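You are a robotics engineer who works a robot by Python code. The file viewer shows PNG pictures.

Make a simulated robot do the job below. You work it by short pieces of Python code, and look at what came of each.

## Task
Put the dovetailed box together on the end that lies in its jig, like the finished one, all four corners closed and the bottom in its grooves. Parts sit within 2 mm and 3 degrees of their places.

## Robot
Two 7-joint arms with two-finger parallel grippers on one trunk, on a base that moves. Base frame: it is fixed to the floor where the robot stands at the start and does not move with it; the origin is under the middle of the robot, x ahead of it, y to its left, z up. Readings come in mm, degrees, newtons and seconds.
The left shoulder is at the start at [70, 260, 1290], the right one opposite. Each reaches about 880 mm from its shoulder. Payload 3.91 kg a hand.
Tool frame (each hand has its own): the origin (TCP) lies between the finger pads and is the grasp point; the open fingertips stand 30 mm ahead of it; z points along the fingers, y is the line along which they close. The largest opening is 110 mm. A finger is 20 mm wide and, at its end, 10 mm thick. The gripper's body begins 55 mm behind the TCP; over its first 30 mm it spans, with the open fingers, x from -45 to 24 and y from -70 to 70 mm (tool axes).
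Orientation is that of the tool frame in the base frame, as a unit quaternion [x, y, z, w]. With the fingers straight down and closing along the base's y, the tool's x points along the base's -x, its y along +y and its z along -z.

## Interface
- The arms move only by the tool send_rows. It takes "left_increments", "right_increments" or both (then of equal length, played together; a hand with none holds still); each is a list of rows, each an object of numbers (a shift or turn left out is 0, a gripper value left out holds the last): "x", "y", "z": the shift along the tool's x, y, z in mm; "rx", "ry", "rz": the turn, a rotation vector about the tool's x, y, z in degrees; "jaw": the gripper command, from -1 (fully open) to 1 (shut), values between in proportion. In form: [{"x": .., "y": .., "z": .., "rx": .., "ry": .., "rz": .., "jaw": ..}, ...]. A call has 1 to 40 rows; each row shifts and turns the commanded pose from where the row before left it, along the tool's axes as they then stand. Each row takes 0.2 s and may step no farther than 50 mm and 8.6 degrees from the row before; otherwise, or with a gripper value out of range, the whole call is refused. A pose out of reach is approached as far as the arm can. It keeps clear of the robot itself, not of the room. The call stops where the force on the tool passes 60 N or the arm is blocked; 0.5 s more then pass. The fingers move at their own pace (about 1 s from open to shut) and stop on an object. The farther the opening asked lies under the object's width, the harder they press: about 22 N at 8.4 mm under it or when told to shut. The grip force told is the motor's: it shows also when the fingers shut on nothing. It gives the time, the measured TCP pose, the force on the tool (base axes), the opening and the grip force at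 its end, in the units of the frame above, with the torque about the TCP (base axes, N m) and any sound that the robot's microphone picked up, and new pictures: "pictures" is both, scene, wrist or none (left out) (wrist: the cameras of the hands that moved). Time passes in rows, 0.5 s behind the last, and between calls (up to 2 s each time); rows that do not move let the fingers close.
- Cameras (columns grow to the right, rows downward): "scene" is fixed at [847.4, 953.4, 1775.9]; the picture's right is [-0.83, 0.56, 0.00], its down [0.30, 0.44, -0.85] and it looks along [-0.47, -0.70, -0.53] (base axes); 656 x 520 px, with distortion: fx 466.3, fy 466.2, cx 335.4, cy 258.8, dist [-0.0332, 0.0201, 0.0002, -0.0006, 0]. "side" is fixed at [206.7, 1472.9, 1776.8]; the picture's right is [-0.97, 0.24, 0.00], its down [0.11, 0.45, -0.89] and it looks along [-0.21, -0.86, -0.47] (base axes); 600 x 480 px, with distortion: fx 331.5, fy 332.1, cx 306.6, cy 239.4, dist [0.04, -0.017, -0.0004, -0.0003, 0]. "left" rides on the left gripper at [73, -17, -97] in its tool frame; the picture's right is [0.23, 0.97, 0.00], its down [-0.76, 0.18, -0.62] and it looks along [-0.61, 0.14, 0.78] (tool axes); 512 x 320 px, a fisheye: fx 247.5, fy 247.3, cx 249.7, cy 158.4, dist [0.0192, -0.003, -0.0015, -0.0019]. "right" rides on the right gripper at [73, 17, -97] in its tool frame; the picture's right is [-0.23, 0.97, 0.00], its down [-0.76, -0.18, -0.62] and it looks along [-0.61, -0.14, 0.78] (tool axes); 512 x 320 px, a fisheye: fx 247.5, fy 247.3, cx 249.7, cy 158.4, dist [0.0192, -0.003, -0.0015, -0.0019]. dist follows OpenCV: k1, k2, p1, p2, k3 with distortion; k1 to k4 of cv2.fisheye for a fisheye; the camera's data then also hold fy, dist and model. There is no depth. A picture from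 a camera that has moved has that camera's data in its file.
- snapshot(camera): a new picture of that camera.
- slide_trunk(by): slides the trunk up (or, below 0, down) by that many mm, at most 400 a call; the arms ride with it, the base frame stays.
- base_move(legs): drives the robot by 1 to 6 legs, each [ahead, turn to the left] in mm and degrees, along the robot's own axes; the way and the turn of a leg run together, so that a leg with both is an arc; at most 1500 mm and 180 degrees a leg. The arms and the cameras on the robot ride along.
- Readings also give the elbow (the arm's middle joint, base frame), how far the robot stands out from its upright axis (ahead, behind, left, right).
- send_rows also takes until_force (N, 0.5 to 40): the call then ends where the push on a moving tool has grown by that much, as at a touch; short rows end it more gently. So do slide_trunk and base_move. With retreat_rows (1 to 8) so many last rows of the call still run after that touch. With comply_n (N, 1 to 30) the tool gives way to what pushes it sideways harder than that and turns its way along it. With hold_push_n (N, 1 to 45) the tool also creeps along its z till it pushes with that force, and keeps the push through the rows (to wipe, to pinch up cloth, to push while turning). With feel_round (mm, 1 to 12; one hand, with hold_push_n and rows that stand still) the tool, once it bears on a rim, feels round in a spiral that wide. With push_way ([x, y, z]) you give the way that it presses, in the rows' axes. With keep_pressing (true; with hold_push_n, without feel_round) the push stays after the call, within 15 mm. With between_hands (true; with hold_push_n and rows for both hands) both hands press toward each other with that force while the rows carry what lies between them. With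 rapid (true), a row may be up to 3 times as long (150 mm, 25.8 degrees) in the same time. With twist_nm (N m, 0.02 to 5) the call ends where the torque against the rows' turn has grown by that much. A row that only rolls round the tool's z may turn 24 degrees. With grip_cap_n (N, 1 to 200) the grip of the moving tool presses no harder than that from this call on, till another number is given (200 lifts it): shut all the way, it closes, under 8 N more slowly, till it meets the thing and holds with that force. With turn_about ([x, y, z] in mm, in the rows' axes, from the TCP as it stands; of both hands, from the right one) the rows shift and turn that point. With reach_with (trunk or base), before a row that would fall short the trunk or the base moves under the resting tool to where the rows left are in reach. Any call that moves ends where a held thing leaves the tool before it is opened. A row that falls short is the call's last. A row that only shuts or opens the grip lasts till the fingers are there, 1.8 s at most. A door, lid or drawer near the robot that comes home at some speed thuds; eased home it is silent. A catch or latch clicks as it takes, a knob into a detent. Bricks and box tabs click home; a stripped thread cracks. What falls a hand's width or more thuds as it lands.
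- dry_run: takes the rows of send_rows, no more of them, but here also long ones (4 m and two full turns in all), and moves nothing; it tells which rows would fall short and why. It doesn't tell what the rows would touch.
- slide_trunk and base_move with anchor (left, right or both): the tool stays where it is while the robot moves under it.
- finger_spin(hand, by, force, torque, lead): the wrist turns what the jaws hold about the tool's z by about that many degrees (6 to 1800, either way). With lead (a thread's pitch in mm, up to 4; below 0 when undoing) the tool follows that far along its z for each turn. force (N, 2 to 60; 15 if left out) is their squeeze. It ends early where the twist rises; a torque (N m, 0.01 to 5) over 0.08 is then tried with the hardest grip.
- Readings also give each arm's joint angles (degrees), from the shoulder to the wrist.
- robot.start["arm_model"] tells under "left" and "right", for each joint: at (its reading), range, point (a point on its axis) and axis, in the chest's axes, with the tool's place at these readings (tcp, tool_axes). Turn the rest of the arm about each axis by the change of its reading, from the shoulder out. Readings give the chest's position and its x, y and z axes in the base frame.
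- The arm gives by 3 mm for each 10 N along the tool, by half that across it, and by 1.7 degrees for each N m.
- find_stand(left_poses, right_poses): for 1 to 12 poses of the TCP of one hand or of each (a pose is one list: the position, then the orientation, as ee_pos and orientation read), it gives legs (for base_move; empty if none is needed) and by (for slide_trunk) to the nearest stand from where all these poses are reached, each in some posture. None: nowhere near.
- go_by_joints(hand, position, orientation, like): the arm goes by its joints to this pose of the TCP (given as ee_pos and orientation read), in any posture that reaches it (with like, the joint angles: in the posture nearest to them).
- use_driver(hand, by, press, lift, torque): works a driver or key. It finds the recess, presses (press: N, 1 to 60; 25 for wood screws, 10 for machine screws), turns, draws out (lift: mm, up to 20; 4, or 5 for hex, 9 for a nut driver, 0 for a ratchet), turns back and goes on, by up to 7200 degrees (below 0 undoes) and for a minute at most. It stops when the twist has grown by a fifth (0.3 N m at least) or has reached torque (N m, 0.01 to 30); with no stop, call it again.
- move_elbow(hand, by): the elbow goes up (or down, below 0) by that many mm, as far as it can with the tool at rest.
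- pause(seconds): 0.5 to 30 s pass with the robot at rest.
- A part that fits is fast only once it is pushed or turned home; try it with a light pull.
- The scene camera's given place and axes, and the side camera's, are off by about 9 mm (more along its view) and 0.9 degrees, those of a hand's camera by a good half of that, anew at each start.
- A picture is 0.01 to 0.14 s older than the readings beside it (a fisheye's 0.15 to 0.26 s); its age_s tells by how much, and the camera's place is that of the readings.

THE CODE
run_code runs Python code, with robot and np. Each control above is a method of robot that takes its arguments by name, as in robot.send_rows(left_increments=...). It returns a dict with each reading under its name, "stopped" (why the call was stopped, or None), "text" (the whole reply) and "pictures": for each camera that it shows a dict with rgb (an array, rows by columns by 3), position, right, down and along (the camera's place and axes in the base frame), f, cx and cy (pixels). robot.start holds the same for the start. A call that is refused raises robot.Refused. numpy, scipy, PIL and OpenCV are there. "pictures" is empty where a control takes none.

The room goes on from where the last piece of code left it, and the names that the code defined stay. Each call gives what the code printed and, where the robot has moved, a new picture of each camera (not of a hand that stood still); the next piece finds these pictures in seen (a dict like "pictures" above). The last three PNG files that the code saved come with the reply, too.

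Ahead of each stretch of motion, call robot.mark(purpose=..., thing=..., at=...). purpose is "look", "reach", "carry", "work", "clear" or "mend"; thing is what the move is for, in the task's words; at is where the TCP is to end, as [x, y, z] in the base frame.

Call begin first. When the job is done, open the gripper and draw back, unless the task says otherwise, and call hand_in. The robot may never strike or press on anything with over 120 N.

Request:
begin()

```text
The code runs in /workdir/runs/start0.
time_s: 0.0
left_ee_pos: [358.2, 145.8, 1160.5]
left_orientation: [0.0, 1.0, -0.001, 0.0]
left_force: [0.1, 0.1, -0.1]
left_torque: [0.04, -0.01, 0.0]
left_width: 110.1
left_finger_force: 0.0
left_joint angles: [119.6, 23.7, -93.9, 138.1, -74.5, 23.9, -153.2]
left_elbow: [384.8, 384.9, 1464.3]
right_ee_pos: [354.0, -155.2, 1091.9]
right_orientation: [0.0, 1.0, 0.001, 0.001]
right_force: [0.8, 0.2, 0.8]
right_torque: [-0.03, 0.0, 0.02]
right_width: 110.0
right_finger_force: 0.1
right_joint angles: [108.1, 23.4, -95.6, 141.4, -77.9, 11.5, -151.6]
right_elbow: [410.0, -381.9, 1396.4]
trunk travel left (down, up): [-800.0, 140.0]
robot x, y, heading: [-1.0, 1.6, 0.3]
stands out: [490.0, 284.0, 453.0, 453.0]
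chest position: [0.3, -0.6, 1290.2]
chest axes: [[1.0, 0.0, -0.0002], [0.0, 1.0, 0.0], [0.0002, 0.0, 1.0]]
at 0 s; pictures: scene, right, left, side
```

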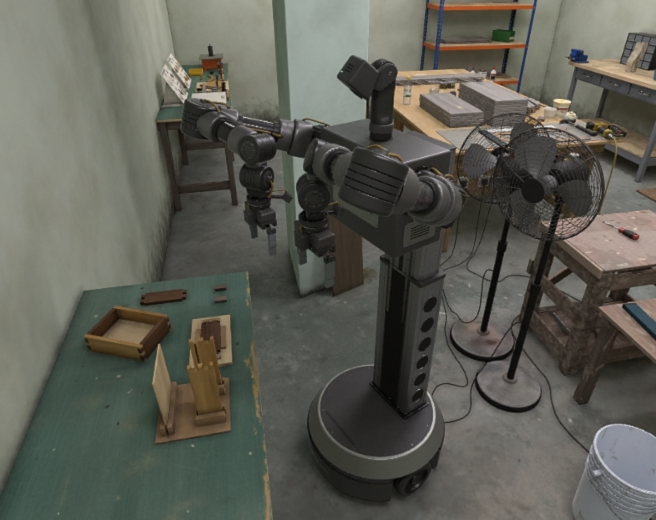

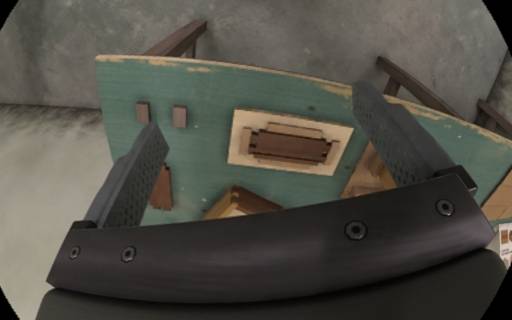

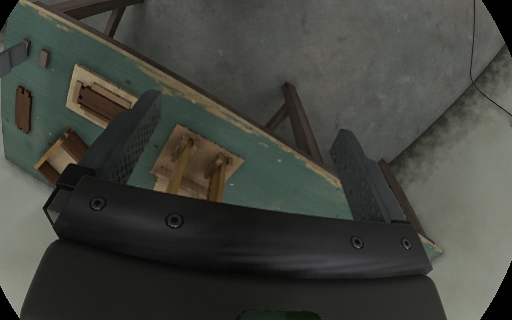

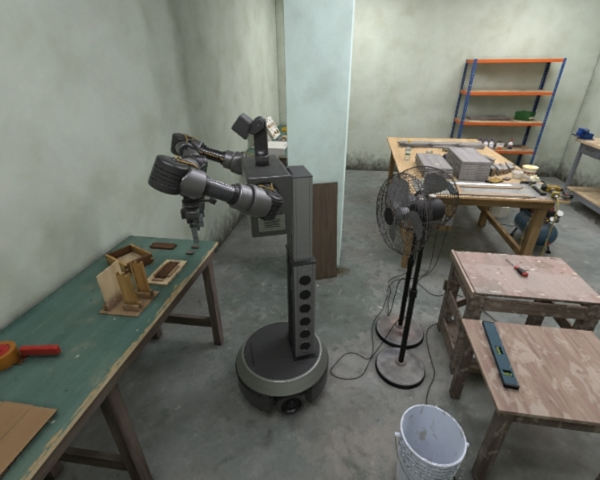

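```python
import numpy as np, cv2
from PIL import Image
S=robot.start
print(S.keys())
for k,v in S['pictures'].items():
    print(k,{a:(b if a!='rgb' else b.shape) for a,b in v.items()})
print(S['arm_model'])
def crop(p,box,s,name):
    im=Image.fromarray(p['rgb'] if isinstance(p,dict) else p).crop(box)
    im=im.resize((int(im.width*s),int(im.height*s)),Image.BICUBIC); im.save(name)
P0=S['pictures']
crop(P0['scene'],(70,265,270,455),5,'a.png')
crop(P0['right'],(110,80,430,240),4,'b.png')
crop(P0['left'],(0,30,260,220),4,'c.png')
```

```text
dict_keys(['stopped', 'text', 'time_s', 'left_ee_pos', 'left_orientation', 'left_force', 'left_torque', 'left_width', 'left_finger_force', 'left_joint angles', 'left_elbow', 'right_ee_pos', 'right_orientation', 'right_force', 'right_torque', 'right_width', 'right_finger_force', 'right_joint angles', 'right_elbow', 'trunk travel left (down, up)', 'robot x, y, heading', 'stands out', 'chest position', 'chest axes', 'pictures', 'arm_model'])
scene {'position': array([ 847.4,  953.4, 1775.9]), 'right': array([-0.8312,  0.556 ,  0.    ]), 'down': array([ 0.2957,  0.442 , -0.8469]), 'along': array([-0.4709, -0.7039, -0.5318]), 'f': 466.3, 'cx': 335.4, 'cy': 258.8, 'fy': 466.2, 'dist': array([-0.0332,  0.0201,  0.0002, -0.0006,  0.    ]), 'model': 'radial', 'age_s': 0.072, 'rgb': (520, 656, 3)}
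right {'position': array([ 282.4, -138.4, 1187.1]), 'right': array([0.2269, 0.9739, 0.0031]), 'down': array([ 0.7602, -0.1791,  0.6246]), 'along': array([ 0.6088, -0.1393, -0.781 ]), 'f': 247.5, 'cx': 249.7, 'cy': 158.4, 'fy': 247.3, 'dist': array([ 0.0192, -0.003 , -0.0015, -0.0019]), 'model': 'fisheye', 'age_s': 0.229, 'rgb': (320, 512, 3)}
left {'position': array([ 285.2,  130.3, 1259.1]), 'right': array([-0.2292,  0.9734,  0.    ]), 'down': array([0.7626, 0.1795, 0.6214]), 'along': array([ 0.6049,  0.1424, -0.7835]), 'f': 247.5, 'cx': 249.7, 'cy': 158.4, 'fy': 247.3, 'dist': array([ 0.0192, -0.003 , -0.0015, -0.0019]), 'model': 'fisheye', 'age_s': 0.216, 'rgb': (320, 512, 3)}
side {'position': array([ 206.7, 1472.9, 1776.8]), 'right': array([-0.971 ,  0.2392,  0.    ]), 'down': array([ 0.1113,  0.4518, -0.8852]), 'along': array([-0.2118, -0.8595, -0.4653]), 'f': 331.5, 'cx': 306.6, 'cy': 239.4, 'fy': 332.1, 'dist': array([ 0.04  , -0.017 , -0.0004, -0.0003,  0.    ]), 'model': 'radial', 'age_s': 0.11, 'rgb': (480, 600, 3)}
{'left': {'at': [119.57, 23.72, -93.89, 138.14, -74.53, 23.9, -153.21], 'range': [[-66.0, 170.0], [-23.0, 147.0], [-147.0, 147.0], [2.0, 144.0], [-84.0, 84.0], [-115.0, 115.0], [-172.0, 172.0]], 'point': [[69.8, 187.8, 0.1], [69.8, 260.2, 0.1], [160.2, 305.8, 51.4], [382.9, 384.1, 175.4], [329.9, 160.3, 131.4], [357.9, 146.2, 60.5], [357.9, 146.1, 5.5]], 'axis': [[0.0, -1.0, 0.0], [-0.4936, 0.0, 0.8697], [-0.7962, -0.4023, -0.4518], [0.4687, 0.0621, -0.8812], [-0.8163, 0.4117, -0.4052], [0.4504, 0.8928, -0.0002], [0.0, 0.0002, 1.0]], 'slides': [False, False, False, False, False, False, False], 'tcp': [357.9, 146.1, -129.5], 'tool_axes': [[-1.0, -0.0004, 0.0], [-0.0004, 1.0, -0.0002], [0.0, -0.0002, -1.0]]}, 'right': {'at': [108.14, 23.39, -95.58, 141.37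, -77.9, 11.55, -151.6], 'range': [[-66.0, 170.0], [-23.0, 147.0], [-147.0, 147.0], [2.0, 144.0], [-84.0, 84.0], [-115.0, 115.0], [-172.0, 172.0]], 'point': [[69.8, -187.8, 0.1], [69.8, -260.1, 0.1], [168.8, -305.2, 32.5], [412.4, -382.0, 109.2], [339.8, -163.3, 68.1], [353.5, -155.7, -7.8], [353.6, -155.6, -62.8]], 'axis': [[0.0, -1.0, 0.0], [0.3114, 0.0, -0.9503], [0.8722, -0.3969, 0.2859], [-0.2733, 0.0892, 0.9578], [0.8615, 0.4658, 0.2024], [-0.4758, 0.8795, 0.0012], [0.0014, 0.0021, -1.0]], 'slides': [False, False, False, False, False, False, False], 'tcp': [353.8, -155.3, -197.8], 'tool_axes': [[-1.0, -0.0002, -0.0014], [-0.0002, 1.0, 0.0021], [0.0014, 0.0021, -1.0]]}}
at 0 s; pictures: a.png, b.png, c.png
```

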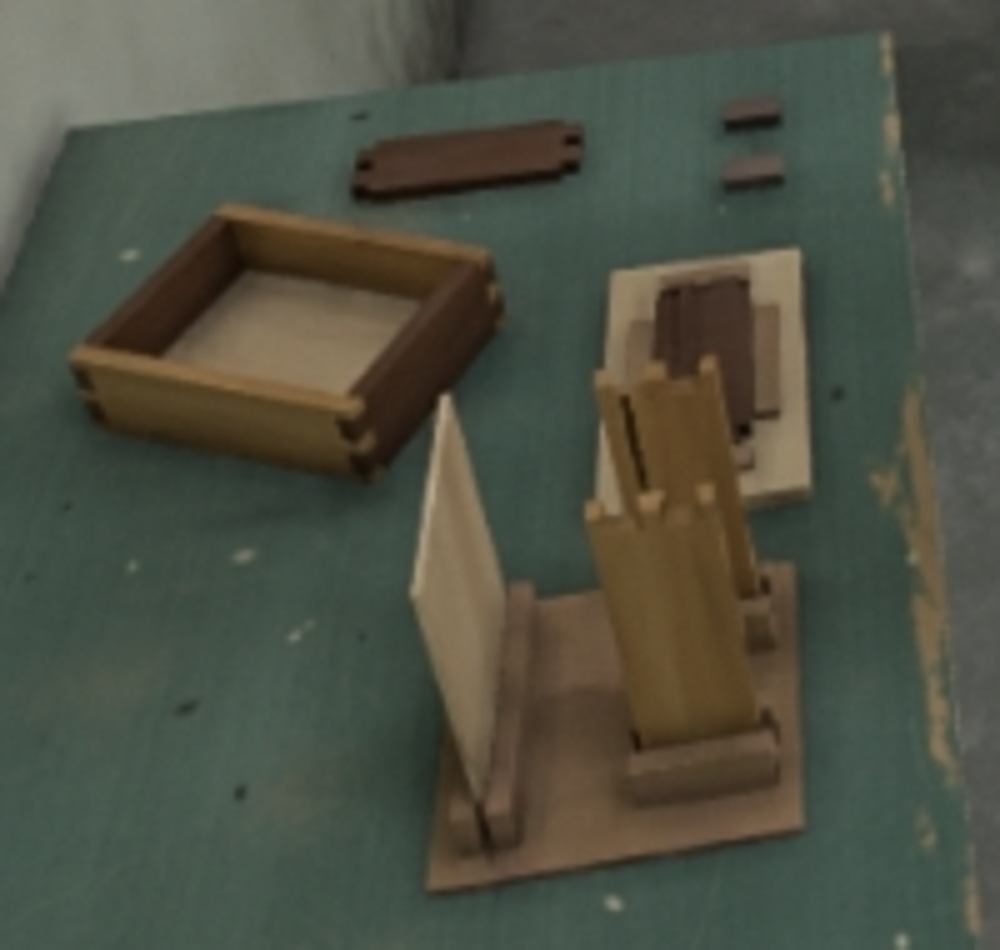

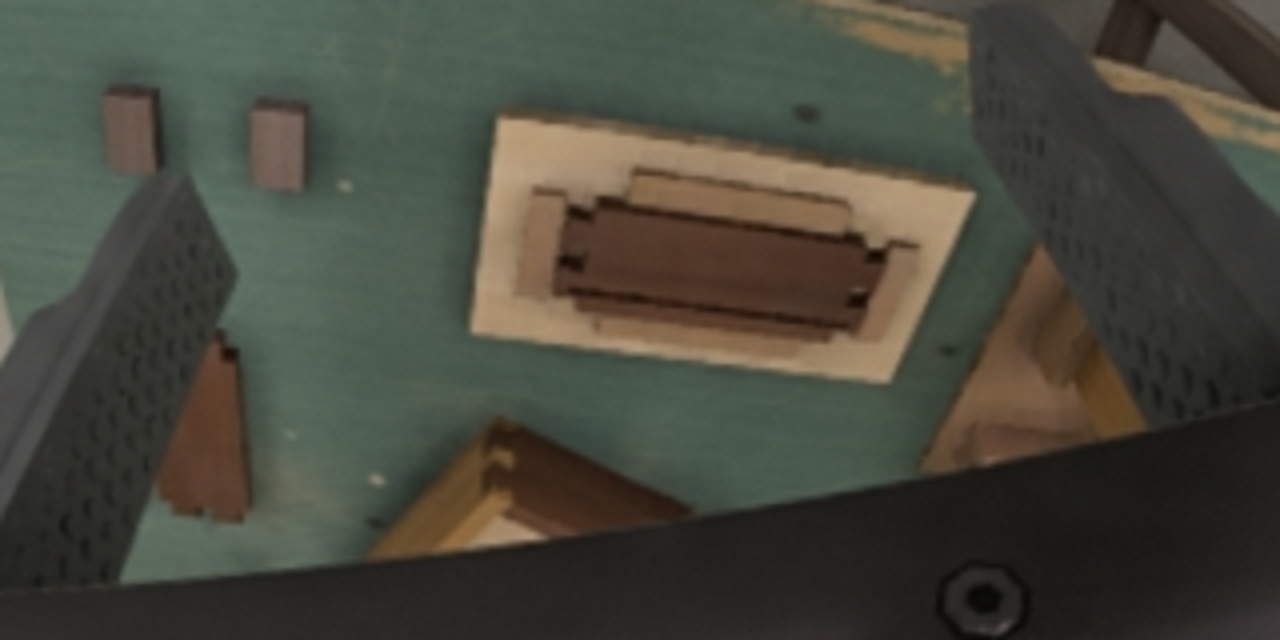

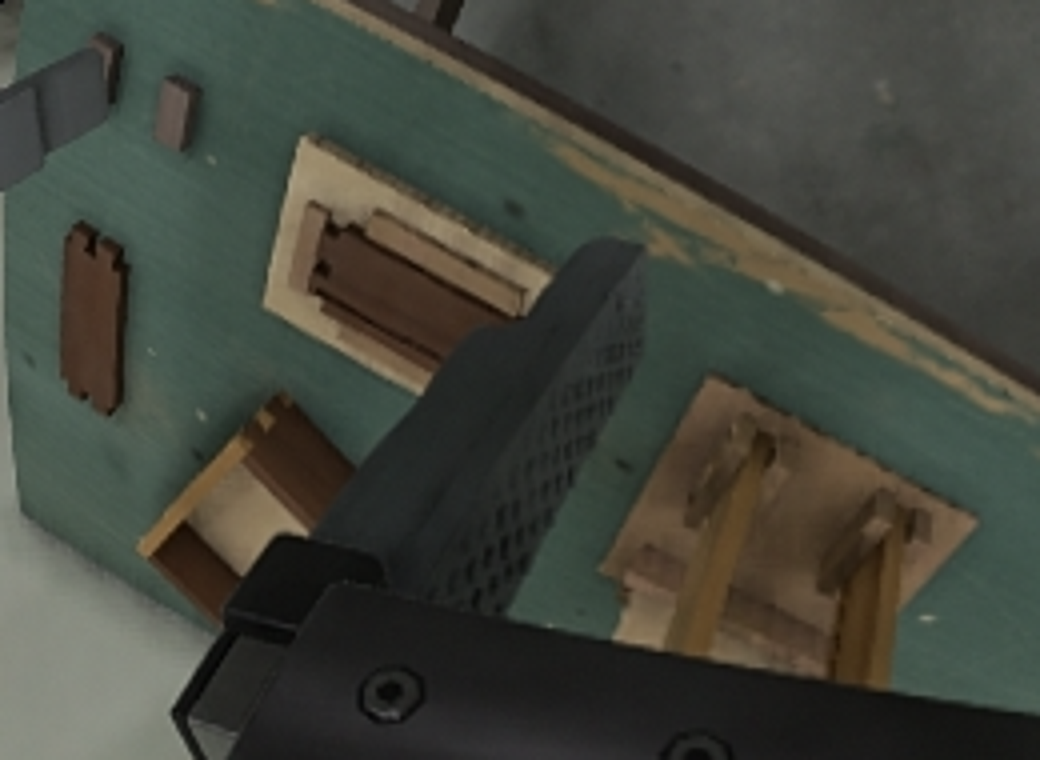

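```python
from scipy.spatial.transform import Rotation as R
from scipy.optimize import least_squares
def camR(p): 
    M=np.array([p['right'],p['down'],p['along']]).T
    u,s,vt=np.linalg.svd(M); return u@vt
def proj(p,X):
    X=np.atleast_2d(np.array(X,float)); c=(X-p['position'])@camR(p)
    d=p['dist']
    if p['model']=='fisheye':
        r=np.hypot(c[:,0],c[:,1]); th=np.arctan2(r,c[:,2])
        td=th*(1+d[0]*th**2+d[1]*th**4+d[2]*th**6+d[3]*th**8)
        x=c[:,0]/np.maximum(r,1e-9)*td; y=c[:,1]/np.maximum(r,1e-9)*td
    else:
        a=c[:,0]/c[:,2]; b=c[:,1]/c[:,2]; r2=a*a+b*b
        k=1+d[0]*r2+d[1]*r2**2+d[4]*r2**3
        x=a*k+2*d[2]*a*b+d[3]*(r2+2*a*a); y=b*k+d[2]*(r2+2*b*b)+2*d[3]*a*b
    return np.stack([p['f']*x+p['cx'],p['fy']*y+p['cy']],1)
def ray(p,uv):
    uv=np.atleast_2d(np.array(uv,float)); x=(uv[:,0]-p['cx'])/p['f']; y=(uv[:,1]-p['cy'])/p['fy']; d=p['dist']
    if p['model']=='fisheye':
        td=np.hypot(x,y); th=td.copy()
        for i in range(20): th=td/(1+d[0]*th**2+d[1]*th**4+d[2]*th**6+d[3]*th**8)
        s=np.sin(th)/np.maximum(td,1e-9); c=np.stack([x*s,y*s,np.cos(th)],1)
    else:
        a,b=x.copy(),y.copy()
        for i in range(20):
            r2=a*a+b*b;k=1+d[0]*r2+d[1]*r2**2+d[4]*r2**3
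            a=(x-2*d[2]*a*b-d[3]*(r2+2*a*a))/k; b=(y-d[2]*(r2+2*b*b)-2*d[3]*a*b)/k
        c=np.stack([a,b,np.ones_like(a)],1); c/=np.linalg.norm(c,axis=1)[:,None]
    return c@camR(p).T
def onz(p,uv,z):
    r=ray(p,uv); t=(z-p['position'][2])/r[:,2]; return p['position']+r*t[:,None]
def tri(obs):
    A=np.zeros((3,3));b=np.zeros(3)
    for p,uv in obs:
        r=ray(p,uv)[0];M=np.eye(3)-np.outer(r,r);A+=M;b+=M@p['position']
    X=np.linalg.solve(A,b)
    return X,[np.round(proj(p,X)[0]-uv,1) for p,uv in obs]
def snap(cam,n=1):
    acc=[]
    for i in range(n):
        r=robot.snapshot(camera=cam); p=r['pictures'][cam]; acc.append(p['rgb'].astype(float))
    p=dict(p); p['rgbf']=np.mean(acc,0); p['rgb']=np.clip(p['rgbf']+0.5,0,255).astype(np.uint8); return p
def zoom(p,box,s,name,gamma=0.75,pts=None,lines=None,grid=True):
    a=p.get('rgbf',p['rgb']).astype(np.float32)
    x0,y0,x1,y1=box
    a=a[y0:y1,x0:x1]
    a=cv2.resize(a,None,fx=s,fy=s,interpolation=cv2.INTER_CUBIC)
    a=np.clip(a/255,0,1)**gamma
    a=np.clip(a/max(np.percentile(a,99.8),0.3),0,1)
    a=np.ascontiguousarray((a*255).astype(np.uint8))
    f=lambda u,v:(int(round(((u-x0+0.5)*s-0.5)*16)),int(round(((v-y0+0.5)*s-0.5)*16)))
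    if grid:
        st=10 if s>=4 else 20
        for u in range((x0//st+1)*st,x1,st):
            X=f(u,0)[0]//16; cv2.line(a,(X,0),(X,8),(255,255,0),1); cv2.putText(a,str(u),(X-12,20),0,0.38,(255,255,0),1)
        for v in range((y0//st+1)*st,y1,st):
            Y=f(0,v)[1]//16; cv2.line(a,(0,Y),(8,Y),(255,255,0),1); cv2.putText(a,str(v),(10,Y+4),0,0.38,(255,255,0),1)
    if pts is not None:
        for u,v in pts: cv2.circle(a,f(u,v),32,(255,0,0),-1,cv2.LINE_AA,4)
    if lines is not None:
        for L in lines:
            cv2.polylines(a,[np.array([f(u,v) for u,v in L],np.int32)],False,(0,255,255),1,cv2.LINE_AA,4)
    Image.fromarray(a).save(name)
A0={c:snap(c,8) for c in ['scene','side','left','right']}
zoom(A0['scene'],(75,275,245,365),8,'a.png')
zoom(A0['scene'],(140,330,245,450),9,'b.png')
zoom(A0['side'],(85,230,215,325),9,'c.png')
```

```text
at 0 s; pictures: a.png, b.png, c.png
```

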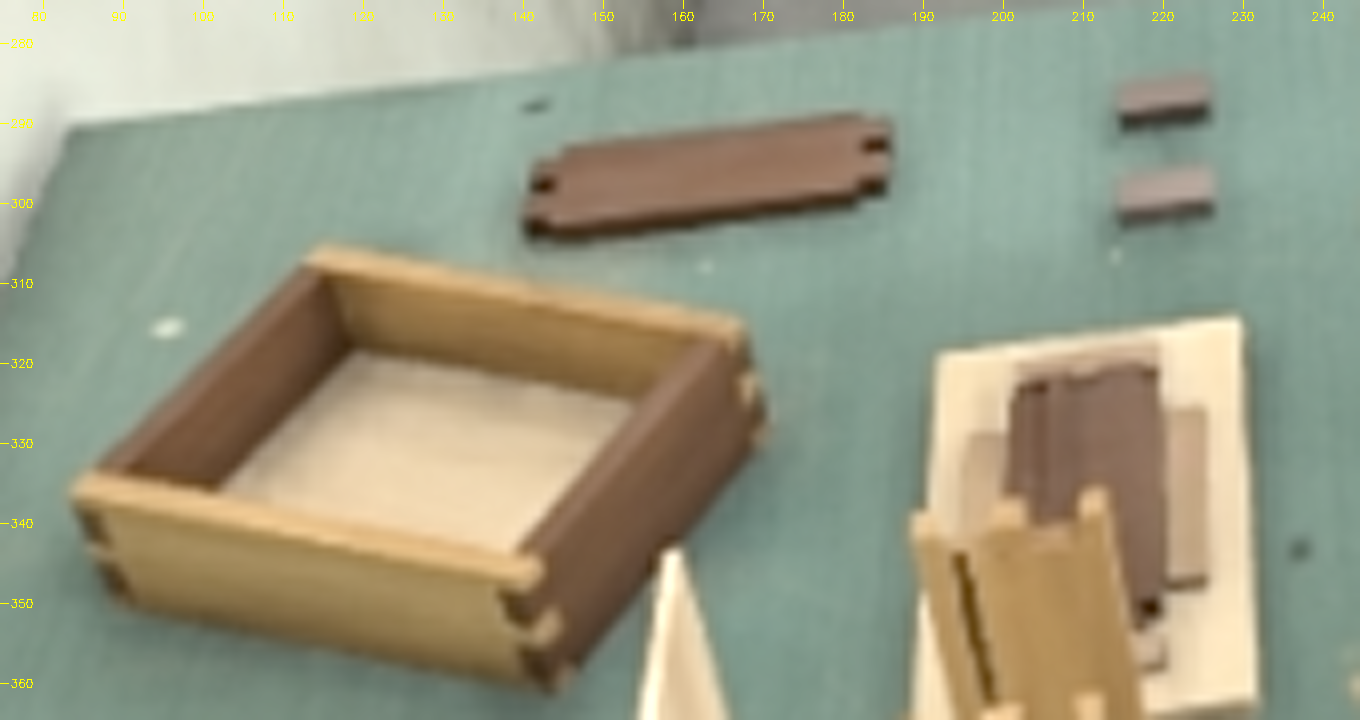

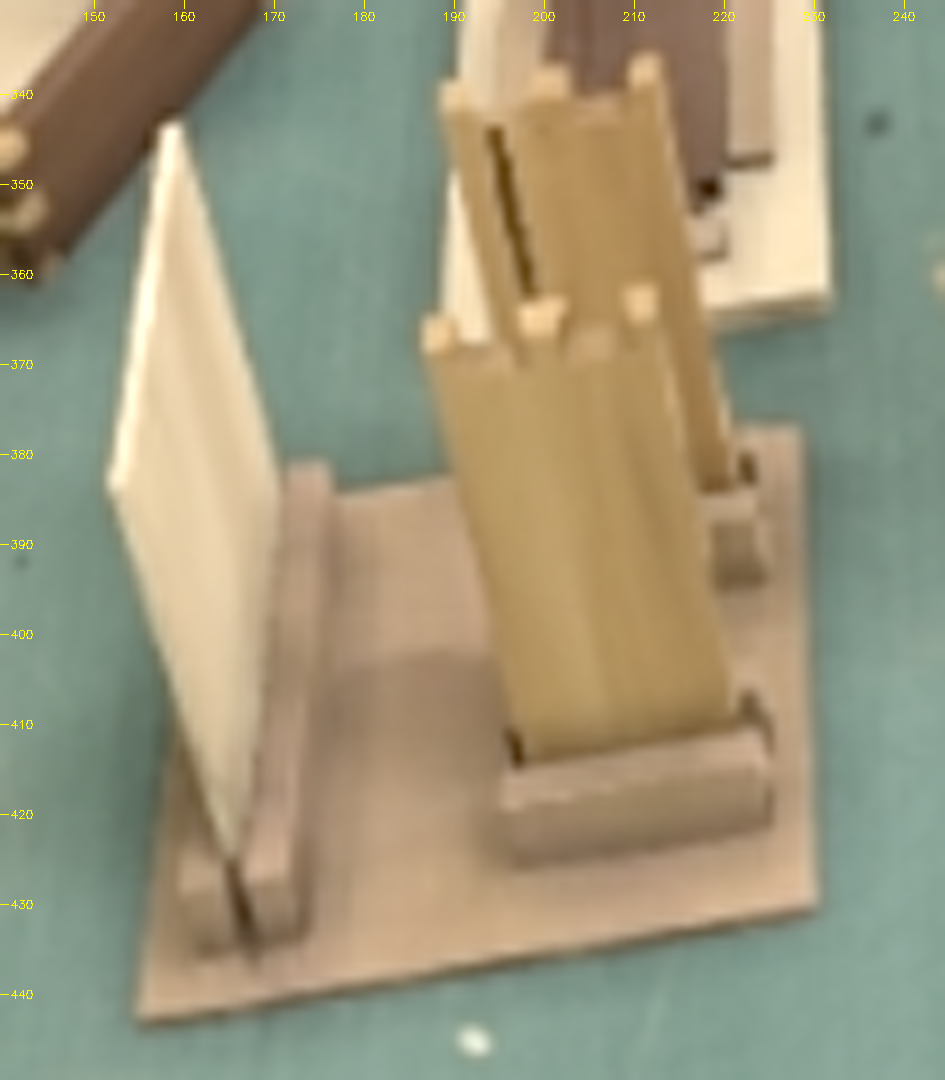

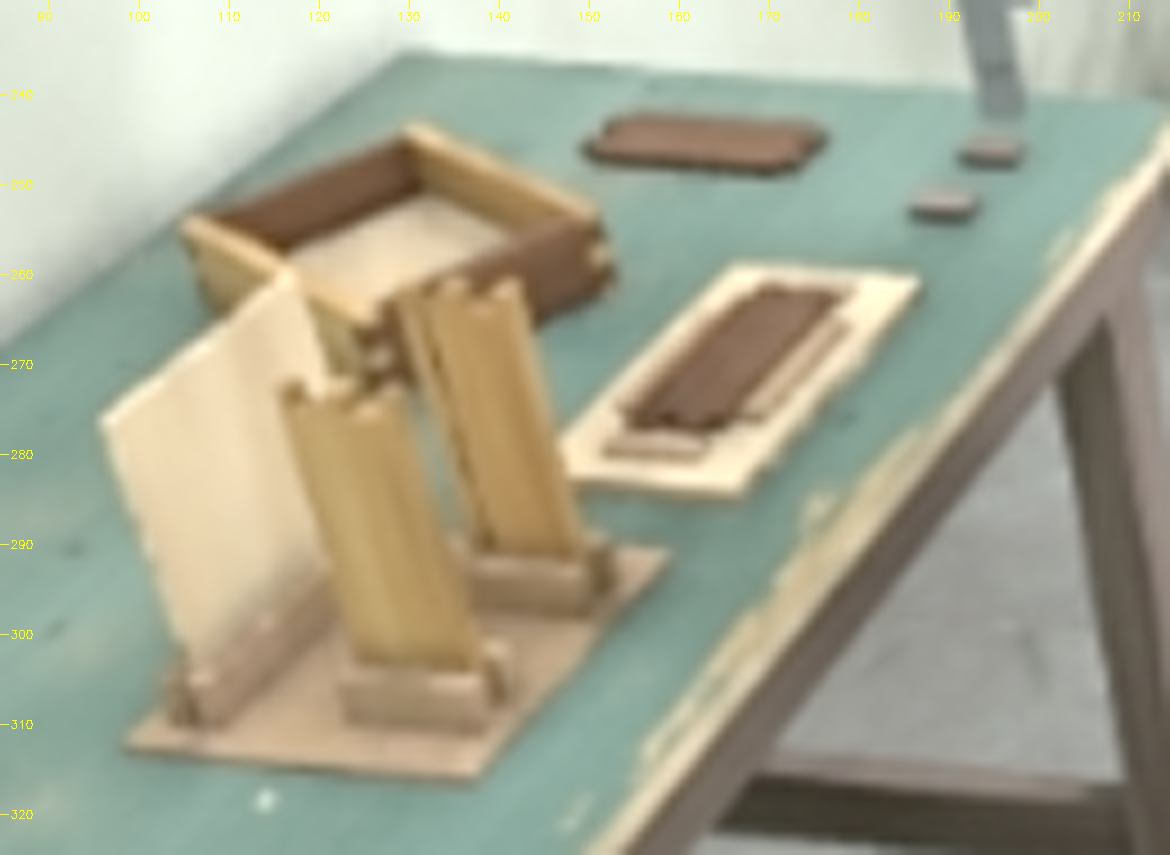

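```python
zoom(A0['right'],(215,95,365,195),9,'a.png')
zoom(A0['right'],(125,90,275,225),8,'b.png')
zoom(A0['left'],(0,30,150,190),7,'c.png')
```

```text
at 0 s; pictures: a.png, b.png, c.png
```

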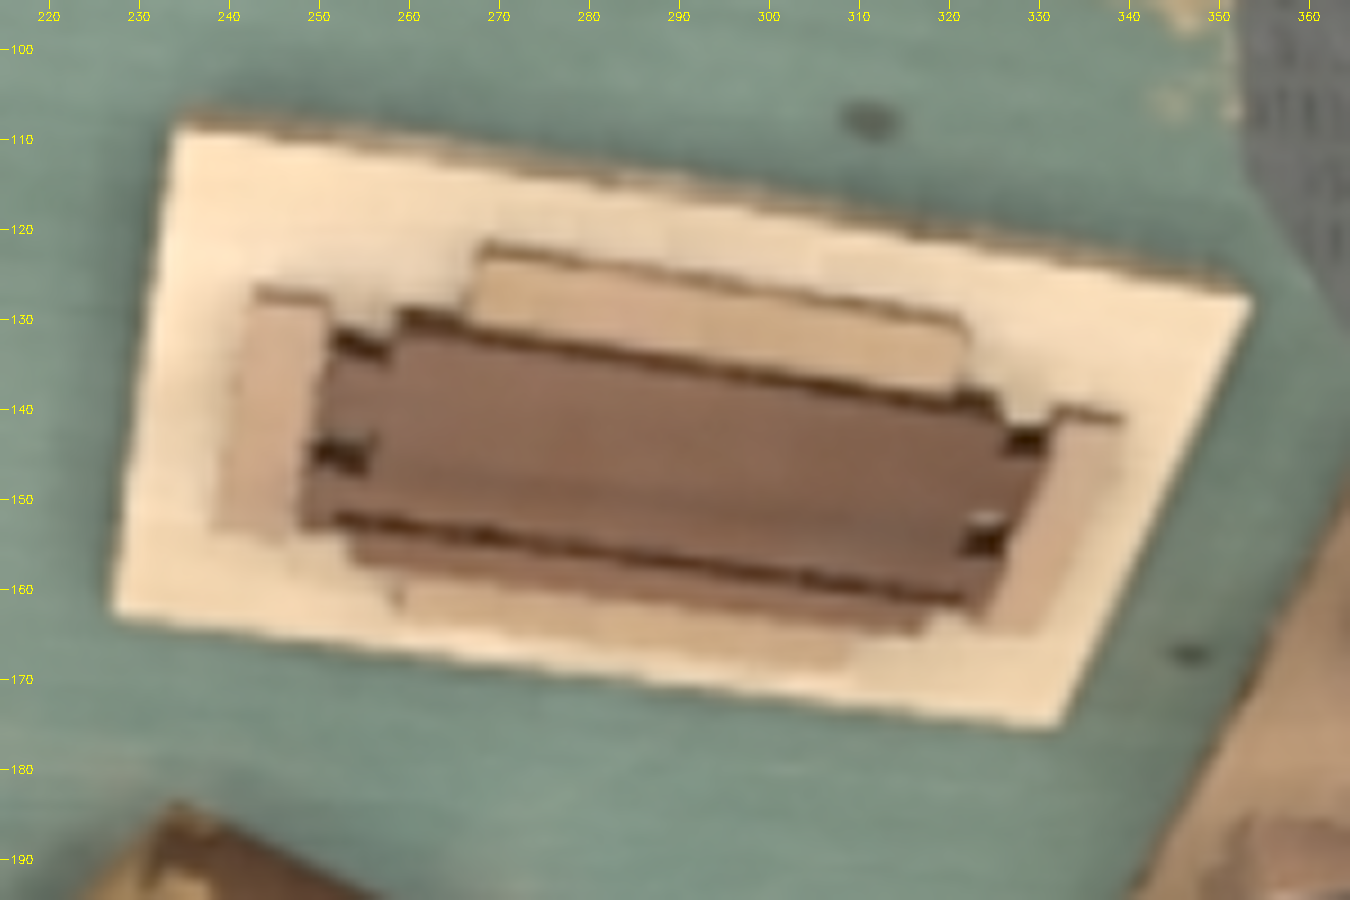

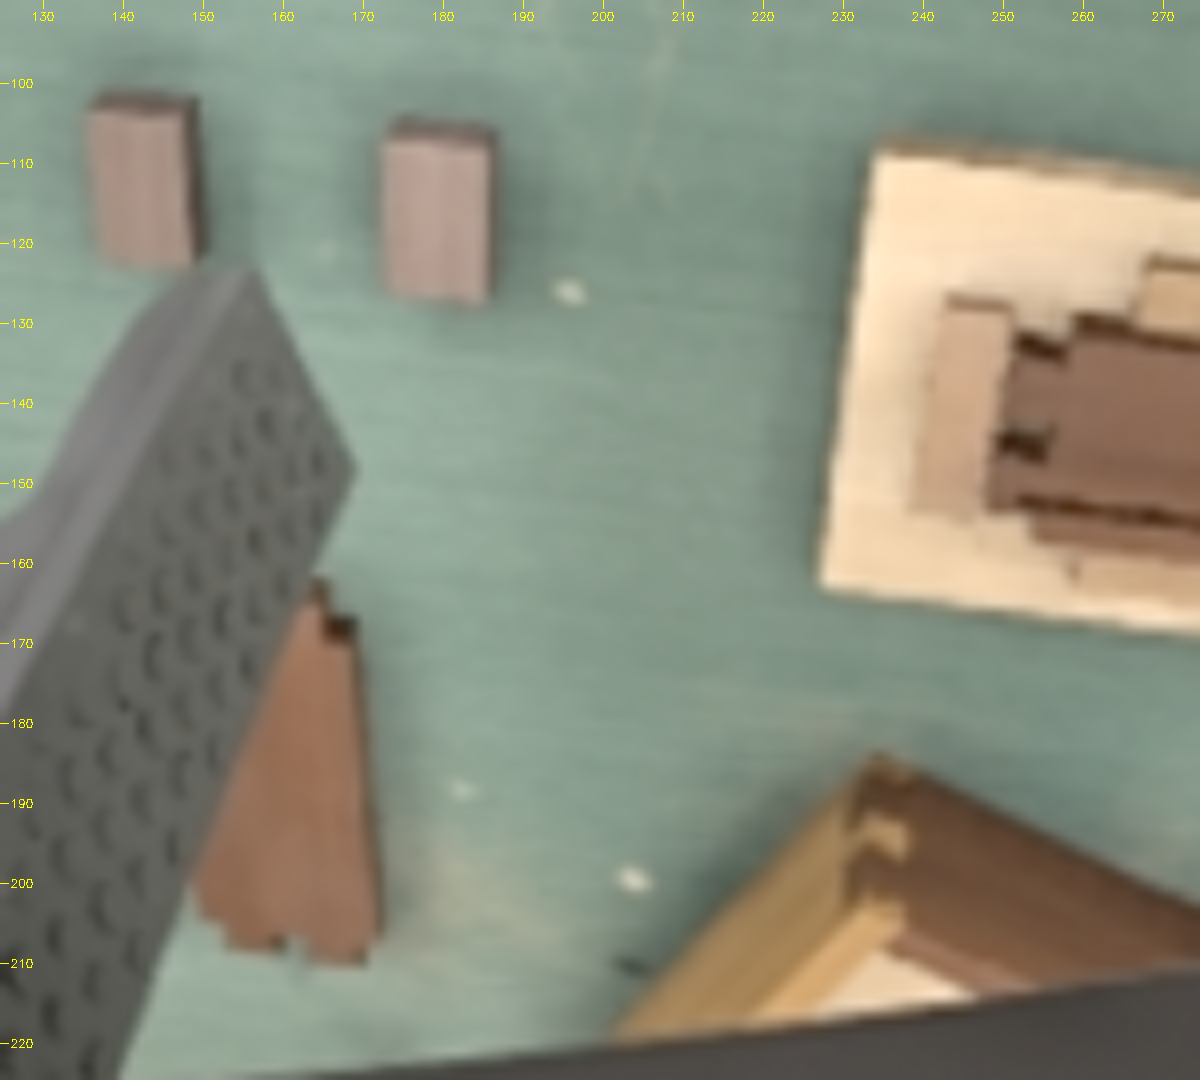

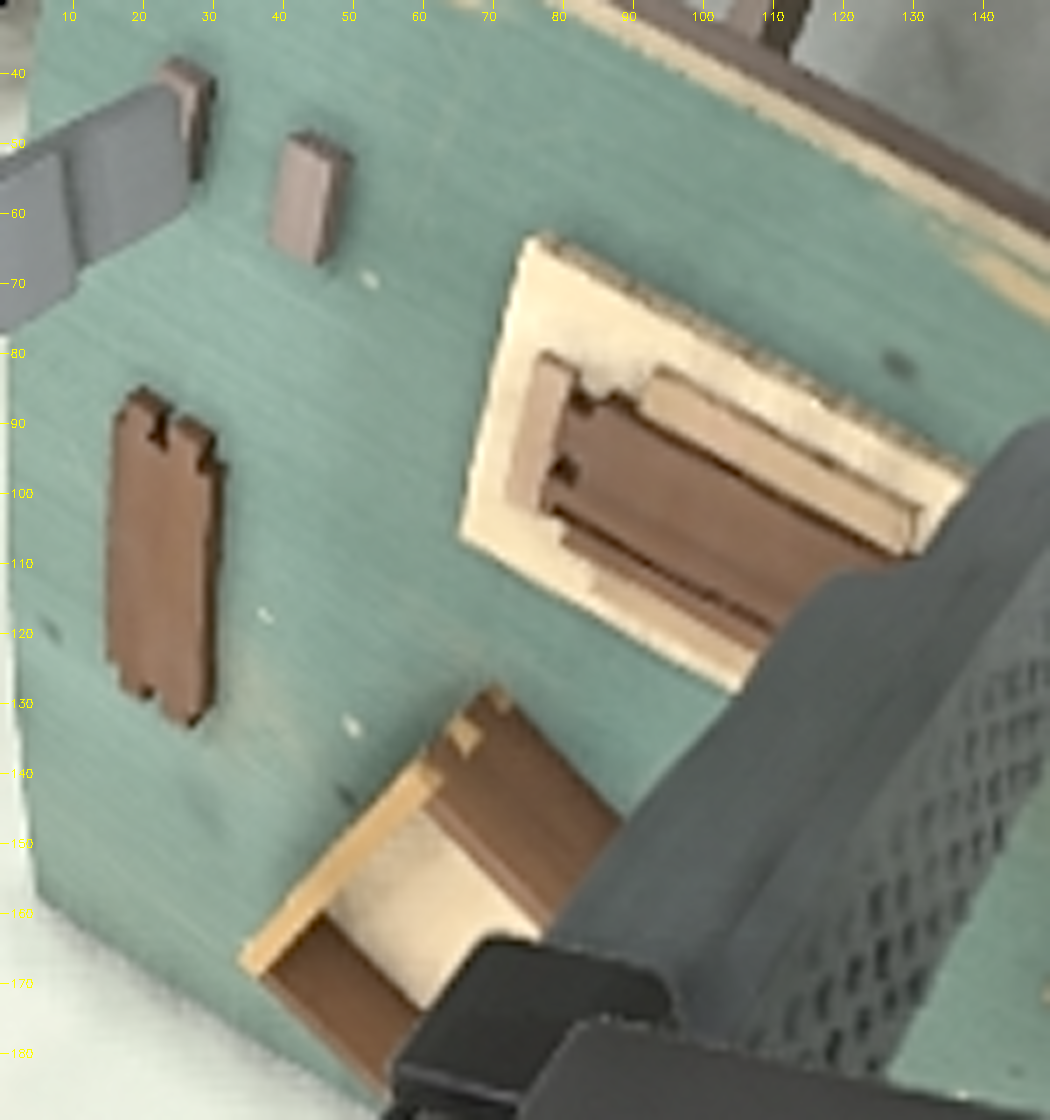

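```python
np.set_printoptions(precision=1,suppress=True,linewidth=160)
O={'J1':dict(right=(234,109),left=(75,63.5),scene=(229.6,314.6),side=(186.5,260.5)),
'J2':dict(right=(353.6,127.5),scene=(231.8,361.8),side=(167,283.7)),
'J4':dict(right=(227,162.8),left=(65.3,106.3),scene=(191.8,319),side=(166,259)),
's1':dict(right=(311.3,108),left=(128,81.5),scene=(237,343.3),side=(178.5,275.8)),
's2':dict(right=(195.7,126.2),left=(52.3,69.5),scene=(214.2,306.6)),
's3':dict(right=(182.3,188.3),left=(37.3,117.2),scene=(163,307.8)),
's4':dict(right=(203.8,199.6),left=(49.8,133.2))}
for k,o in O.items():
    print(k,*tri([(A0[c],np.array(u)) for c,u in o.items()]))
    if 'left' in o: print('   hands',*tri([(A0[c],np.array(o[c])) for c in ['left','right']]))
zoom(A0['left'],(135,110,260,210),10,'a.png')
zoom(A0['right'],(325,130,410,210),10,'b.png')
```

```text
J1 [ 469.7 -210.1  816.9] [array([-1.2,  4.5]), array([-2.6,  2.4]), array([2.9, 1.7]), array([0.8, 0.4])]
   hands [ 466.  -207.4  809.9] [array([ 0.1, -0.3]), array([0. , 0.3])]
J2 [549.8  -6.3 820.4] [array([-2. ,  4.2]), array([3. , 1.3]), array([ 0. , -0.3])]
J4 [ 581.1 -255.9  815.7] [array([-1.4,  3.7]), array([-2.1,  2. ]), array([2.6, 2.3]), array([0.7, 0.5])]
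   hands [ 577.5 -252.2  810.2] [array([ 0.1, -0.2]), array([0. , 0.3])]
s1 [501.2 -80.3 808.2] [array([-1.6,  4.4]), array([-1.9,  2.5]), array([3.4, 1.7]), array([0.8, 0.1])]
   hands [494.8 -76.3 806.7] [array([ 0.1, -0.3]), array([0. , 0.4])]
s2 [ 491.9 -291.8  802.9] [array([-1.7,  3.5]), array([-2. ,  1.2]), array([2.9, 2.4])]
   hands [ 489.2 -288.2  798.3] [array([ 0.1, -0.5]), array([0. , 0.6])]
s3 [ 639.1 -384.   800.1] [array([-1.8,  1.9]), array([-1.5,  1.6]), array([2.3, 2.8])]
   hands [ 633.7 -377.1  799.6] [array([-0.1,  0.2]), array([ 0. , -0.2])]
s4 [ 679.8 -340.9  800.2] [array([ 0. , -0.2]), array([-0.1,  0.2])]
   hands [ 679.8 -340.9  800.2] [array([-0.1,  0.2]), array([ 0. , -0.2])]
at 0 s; pictures: a.png, b.png
```

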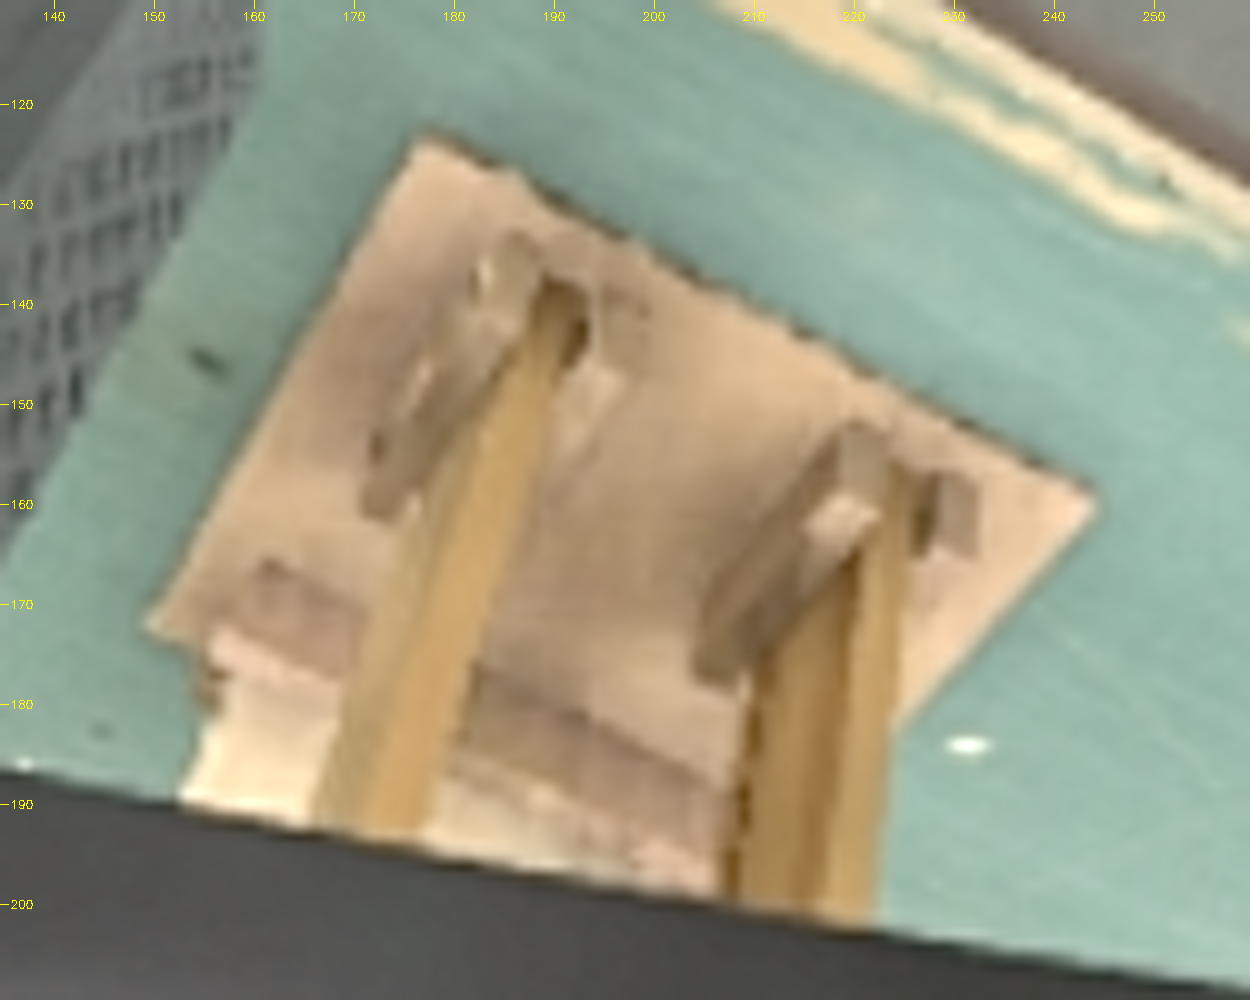

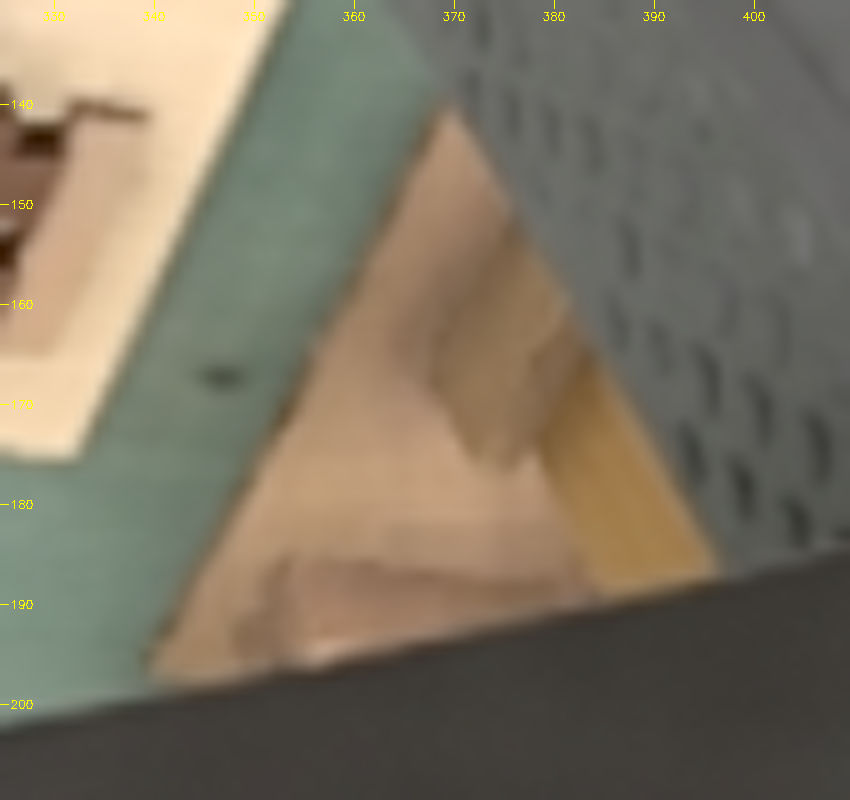

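```python
def pose(r,h): return np.array(r[h+'_ee_pos'],float),R.from_quat(r[h+'_orientation'])
for h in ['left','right']:
    p,Q=pose(S,h); print(h,Q.inv().apply(A0[h]['position']-p)); print(np.round(Q.inv().as_matrix()@camR(A0[h]),3).T.tolist())
O.update({
's5':dict(right=(346.6,167.3),left=(155.3,145.8)),
's6':dict(left=(231.3,184),scene=(192.3,445.2),side=(114,318.4)),
'R1':dict(left=(176.5,123.3),scene=(228.6,377.2),side=(159,290.8)),
'R2':dict(left=(244.6,159.8),scene=(230.4,429.8),side=(137.5,315.3)),
'R3':dict(scene=(154.6,442.6),side=(98,312.3)),
'R4':dict(left=(149,172.3),right=(339,197.2)),
'J3':dict(right=(332,175.2)),
'B1':dict(scene=(158.6,343),side=(116.6,259.5)),
'B2':dict(scene=(152.2,384),side=(96,276.8)),
'a1':dict(scene=(190,339.8),side=(129.7,262)),
'a2':dict(scene=(200.8,338),side=(135.3,261.3)),
'a3':dict(scene=(211.2,337),side=(141,261.5)),
'b1':dict(scene=(188.2,366.3),side=(116.8,272.7)),
'b2':dict(scene=(199.8,364.6),side=(122.6,273)),
'b3':dict(scene=(210.8,363),side=(128.7,273.4)),
'F1':dict(scene=(83.5,335.5),side=(104.5,254.5)),
'F2':dict(scene=(114.5,305.3),side=(130.5,243),left=(33.5,167.3)),
'k1':dict(right=(172.5,107),left=(41,50)),
'k2':dict(right=(185.5,127.5),left=(45,67.5)),
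})
del O['J3']
def adj(p,d):
    q=dict(p); M=camR(p); M2=M@R.from_rotvec(np.radians(d[3:6])).as_matrix()
    q['position']=p['position']+M@d[:3]; q['right'],q['down'],q['along']=M2.T; return q
cams=['scene','side','left','right']; keys=list(O)
X0=np.array([tri([(A0[c],np.array(u)) for c,u in O[k].items()])[0] for k in keys])
def res(v):
    D=v[:24].reshape(4,6); zt=v[24]; X=v[25:].reshape(-1,3); out=[]
    C={c:adj(A0[c],D[i]) for i,c in enumerate(cams)}
    for i,c in enumerate(cams):
        s=1 if i<2 else 0.55
        out+=list(D[i,:3]/(np.array([4,4,7])*s))+list(D[i,3:]/(0.52*s))
    for k,x in zip(keys,X):
        for c,u in O[k].items(): out+=list((proj(C[c],x)[0]-u)/0.4)
        if k[0]=='s': out.append((x[2]-zt)/0.2)
    return np.array(out)
sol=least_squares(res,np.r_[np.zeros(24),800,X0.ravel()],loss='soft_l1')
D=sol.x[:24].reshape(4,6);print(np.round(D,2).tolist(),sol.x[24],sol.cost)
C0={c:adj(A0[c],D[i]) for i,c in enumerate(cams)}
XP=dict(zip(keys,sol.x[25:].reshape(-1,3)))
for k in keys: print(k,XP[k],[np.round(proj(C0[c],XP[k])[0]-u,1).tolist() for c,u in O[k].items()])
```

```text
left [ 73.  -15.7 -98.6]
[[0.229, 0.973, -0.002], [-0.763, 0.178, -0.622], [-0.605, 0.144, 0.783]]
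right [ 71.4  17.  -95.3]
[[-0.227, 0.974, -0.001], [-0.761, -0.178, -0.623], [-0.607, -0.141, 0.782]]
[[2.03, 2.2, -1.48, -0.32, 0.44, 0.01], [-0.59, -1.48, 3.43, -0.39, 0.23, 0.22], [0.97, 0.46, -4.06, -0.08, 0.07, 0.06], [-0.9, 0.11, 7.33, -0.04, -0.19, -0.12]] 799.8934496862197 12.900507241091365
J1 [ 466.7 -209.6  809.4] [[0.1, -0.3], [-0.2, 0.2], [-0.1, -0.0], [0.0, 0.1]]
J2 [547.2  -5.1 811.7] [[-0.0, -0.1], [0.1, -0.0], [-0.6, -0.1]]
J4 [ 577.  -253.8  810.6] [[0.1, 0.2], [-0.1, -0.3], [-0.0, 0.2], [-0.0, -0.1]]
s1 [498.8 -79.8 799.9] [[-0.1, 0.0], [-0.0, 0.1], [0.2, 0.1], [0.1, 0.1]]
s2 [ 488.8 -288.8  799.9] [[0.0, 0.1], [-0.0, -0.1], [-0.0, 0.0]]
s3 [ 633.8 -378.1  799.9] [[-0.1, -0.1], [0.1, 0.2], [0.1, -0.0]]
s4 [ 680.1 -342.4  799.9] [[-0.0, 0.0], [0.0, -0.0]]
s5 [655.  -13.7 799.9] [[-0.1, -0.0], [0.1, 0.0]]
s6 [736.1 188.7 799.9] [[0.0, 0.2], [-0.0, 0.0], [0.3, -0.1]]
R1 [577.4  36.8 804.7] [[0.2, -0.2], [-0.3, -0.2], [-0.1, -0.0]]
R2 [642.9 203.5 806.5] [[-0.1, 0.0], [0.2, -0.1], [-0.4, 0.3]]
R3 [809.6 137.9 807.5] [[-0.0, 0.1], [0.0, -0.1]]
R4 [741.4 -30.8 805.9] [[0.0, -0.0], [-0.0, 0.0]]
B1 [724.8   3.2 981.4] [[0.0, -0.1], [-0.1, 0.3]]
B2 [776.1 125.2 977.6] [[0.0, -0.1], [-0.1, 0.2]]
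a1 [659.1  48.8 992. ] [[-0.0, 0.3], [0.1, -1.0]]
a2 [634.8  58.2 993.3] [[-0.0, 0.1], [0.0, -0.2]]
a3 [611.1  66.1 991.4] [[0.0, -0.1], [-0.1, 0.2]]
b1 [692.9 131.5 990.7] [[-0.0, 0.1], [0.1, -0.3]]
b2 [668.8 141.6 991.2] [[-0.0, 0.1], [0.0, -0.2]]
b3 [645.  148.1 988.8] [[-0.0, 0.0], [0.0, -0.0]]
F1 [ 879.8 -298.7  857.8] [[0.0, -0.0], [-0.0, 0.0]]
F2 [ 771.4 -398.5  857.9] [[-0.1, -0.2], [0.1, 0.4], [0.1, 0.0]]
k1 [ 437.8 -312.7  807.7] [[0.0, 0.3], [0.1, -0.4]]
k2 [ 481.6 -304.5  809. ] [[-0.0, -0.1], [-0.0, 0.1]]
at 0 s; pictures: none, as the robot has not moved
```

```python
def rect(p,o,ex,ey,xr,yr,s,name=None,gamma=0.7,lines=None,tick=10):
    # picture: columns along ex, rows along ey
    xs=np.arange(xr[0],xr[1],1/s); ys=np.arange(yr[0],yr[1],1/s)
    Xg,Yg=np.meshgrid(xs,ys)
    W=np.array(o,float)+Xg[...,None]*np.array(ex,float)+Yg[...,None]*np.array(ey,float)
    uv=proj(p,W.reshape(-1,3)).reshape(Xg.shape+(2,)).astype(np.float32)
    a=cv2.remap(p.get('rgbf',p['rgb']).astype(np.float32),uv[...,0],uv[...,1],cv2.INTER_CUBIC)
    a=np.clip(a/255,0,1)**gamma; a=np.clip(a/max(np.percentile(a,99.8),0.3),0,1); a=np.ascontiguousarray((a*255).astype(np.uint8))
    for x in range(int(np.ceil(xr[0]/tick))*tick,int(xr[1]),tick):
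        X=int(round((x-xr[0])*s)); cv2.line(a,(X,0),(X,8),(255,255,0),1); cv2.putText(a,str(x),(X-12,20),0,0.36,(255,255,0),1)
        for y in range(int(np.ceil(yr[0]/tick))*tick,int(yr[1]),tick):
            Y=int(round((y-yr[0])*s)); cv2.circle(a,(X,Y),1,(0,255,255),-1)
    for y in range(int(np.ceil(yr[0]/tick))*tick,int(yr[1]),tick):
        Y=int(round((y-yr[0])*s)); cv2.line(a,(0,Y),(8,Y),(255,255,0),1); cv2.putText(a,str(y),(10,Y+4),0,0.36,(255,255,0),1)
    if lines is not None:
        for L in lines:
            cv2.polylines(a,[np.array([[(x-xr[0])*s*16,(y-yr[0])*s*16] for x,y in L],np.int32)],False,(255,0,0),1,cv2.LINE_AA,4)
    if name: Image.fromarray(a).save(name)
    return a
th=np.radians(-21.5); U=np.array([np.cos(th),np.sin(th),0]); V=np.array([-np.sin(th),np.cos(th),0]); Z=np.array([0,0,1.])
Jc=(XP['J2']+XP['J4'])/2; Jc[2]=0; print(Jc)
def toB(X): X=np.array(X)-Jc; return np.array([X@U,X@V,X[...,2]]).T
for k in keys: print(k,toB(XP[k]))
rect(C0['right'],Jc+Z*822,V,U,(-120,120),(-70,70),6,'a.png')
a=rect(C0['left'],Jc+Z*812,V,U,(-320,-180),(-80,240),3.5)
b=rect(C0['scene'],Jc+Z*812,V,U,(-320,-180),(-80,240),3.5)
c=rect(C0['right'],Jc+Z*812,V,U,(-320,-180),(-80,240),3.5)
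Image.fromarray(np.hstack([a,b,c])).save('b.png')
rect(C0['scene'],Jc+Z*858,V,U,(-200,80),(100,400),4,'c.png')
```

```text
[ 562.1 -129.4    0. ]
J1 [ -59.4 -109.6  809.4]
J2 [-59.4 110.2 811.7]
J4 [  59.4 -110.2  810.6]
s1 [-77.1  22.9 799.9]
s2 [  -9.8 -175.2  799.9]
s3 [ 157.8 -205.1  799.9]
s4 [ 187.8 -154.9  799.9]
s5 [ 44.  141.7 799.9]
s6 [ 45.2 359.8 799.9]
R1 [-46.7 160.3 804.7]
R2 [-46.9 339.4 806.5]
R3 [132.3 339.5 807.5]
R4 [130.7 157.5 805.9]
B1 [102.8 183.  981.4]
B2 [105.7 315.4 977.6]
a1 [ 24.9 201.4 992. ]
a2 [ -1.2 201.2 993.3]
a3 [-26.1 199.9 991.4]
b1 [ 26.  290.7 990.7]
b2 [ -0.1 291.2 991.2]
b3 [-24.7 288.6 988.8]
F1 [357.6 -41.  857.8]
F2 [ 293.3 -173.7  857.9]
k1 [ -48.5 -216.1  807.7]
k2 [ -10.8 -192.4  809. ]
at 0 s; pictures: a.png, b.png, c.png
```

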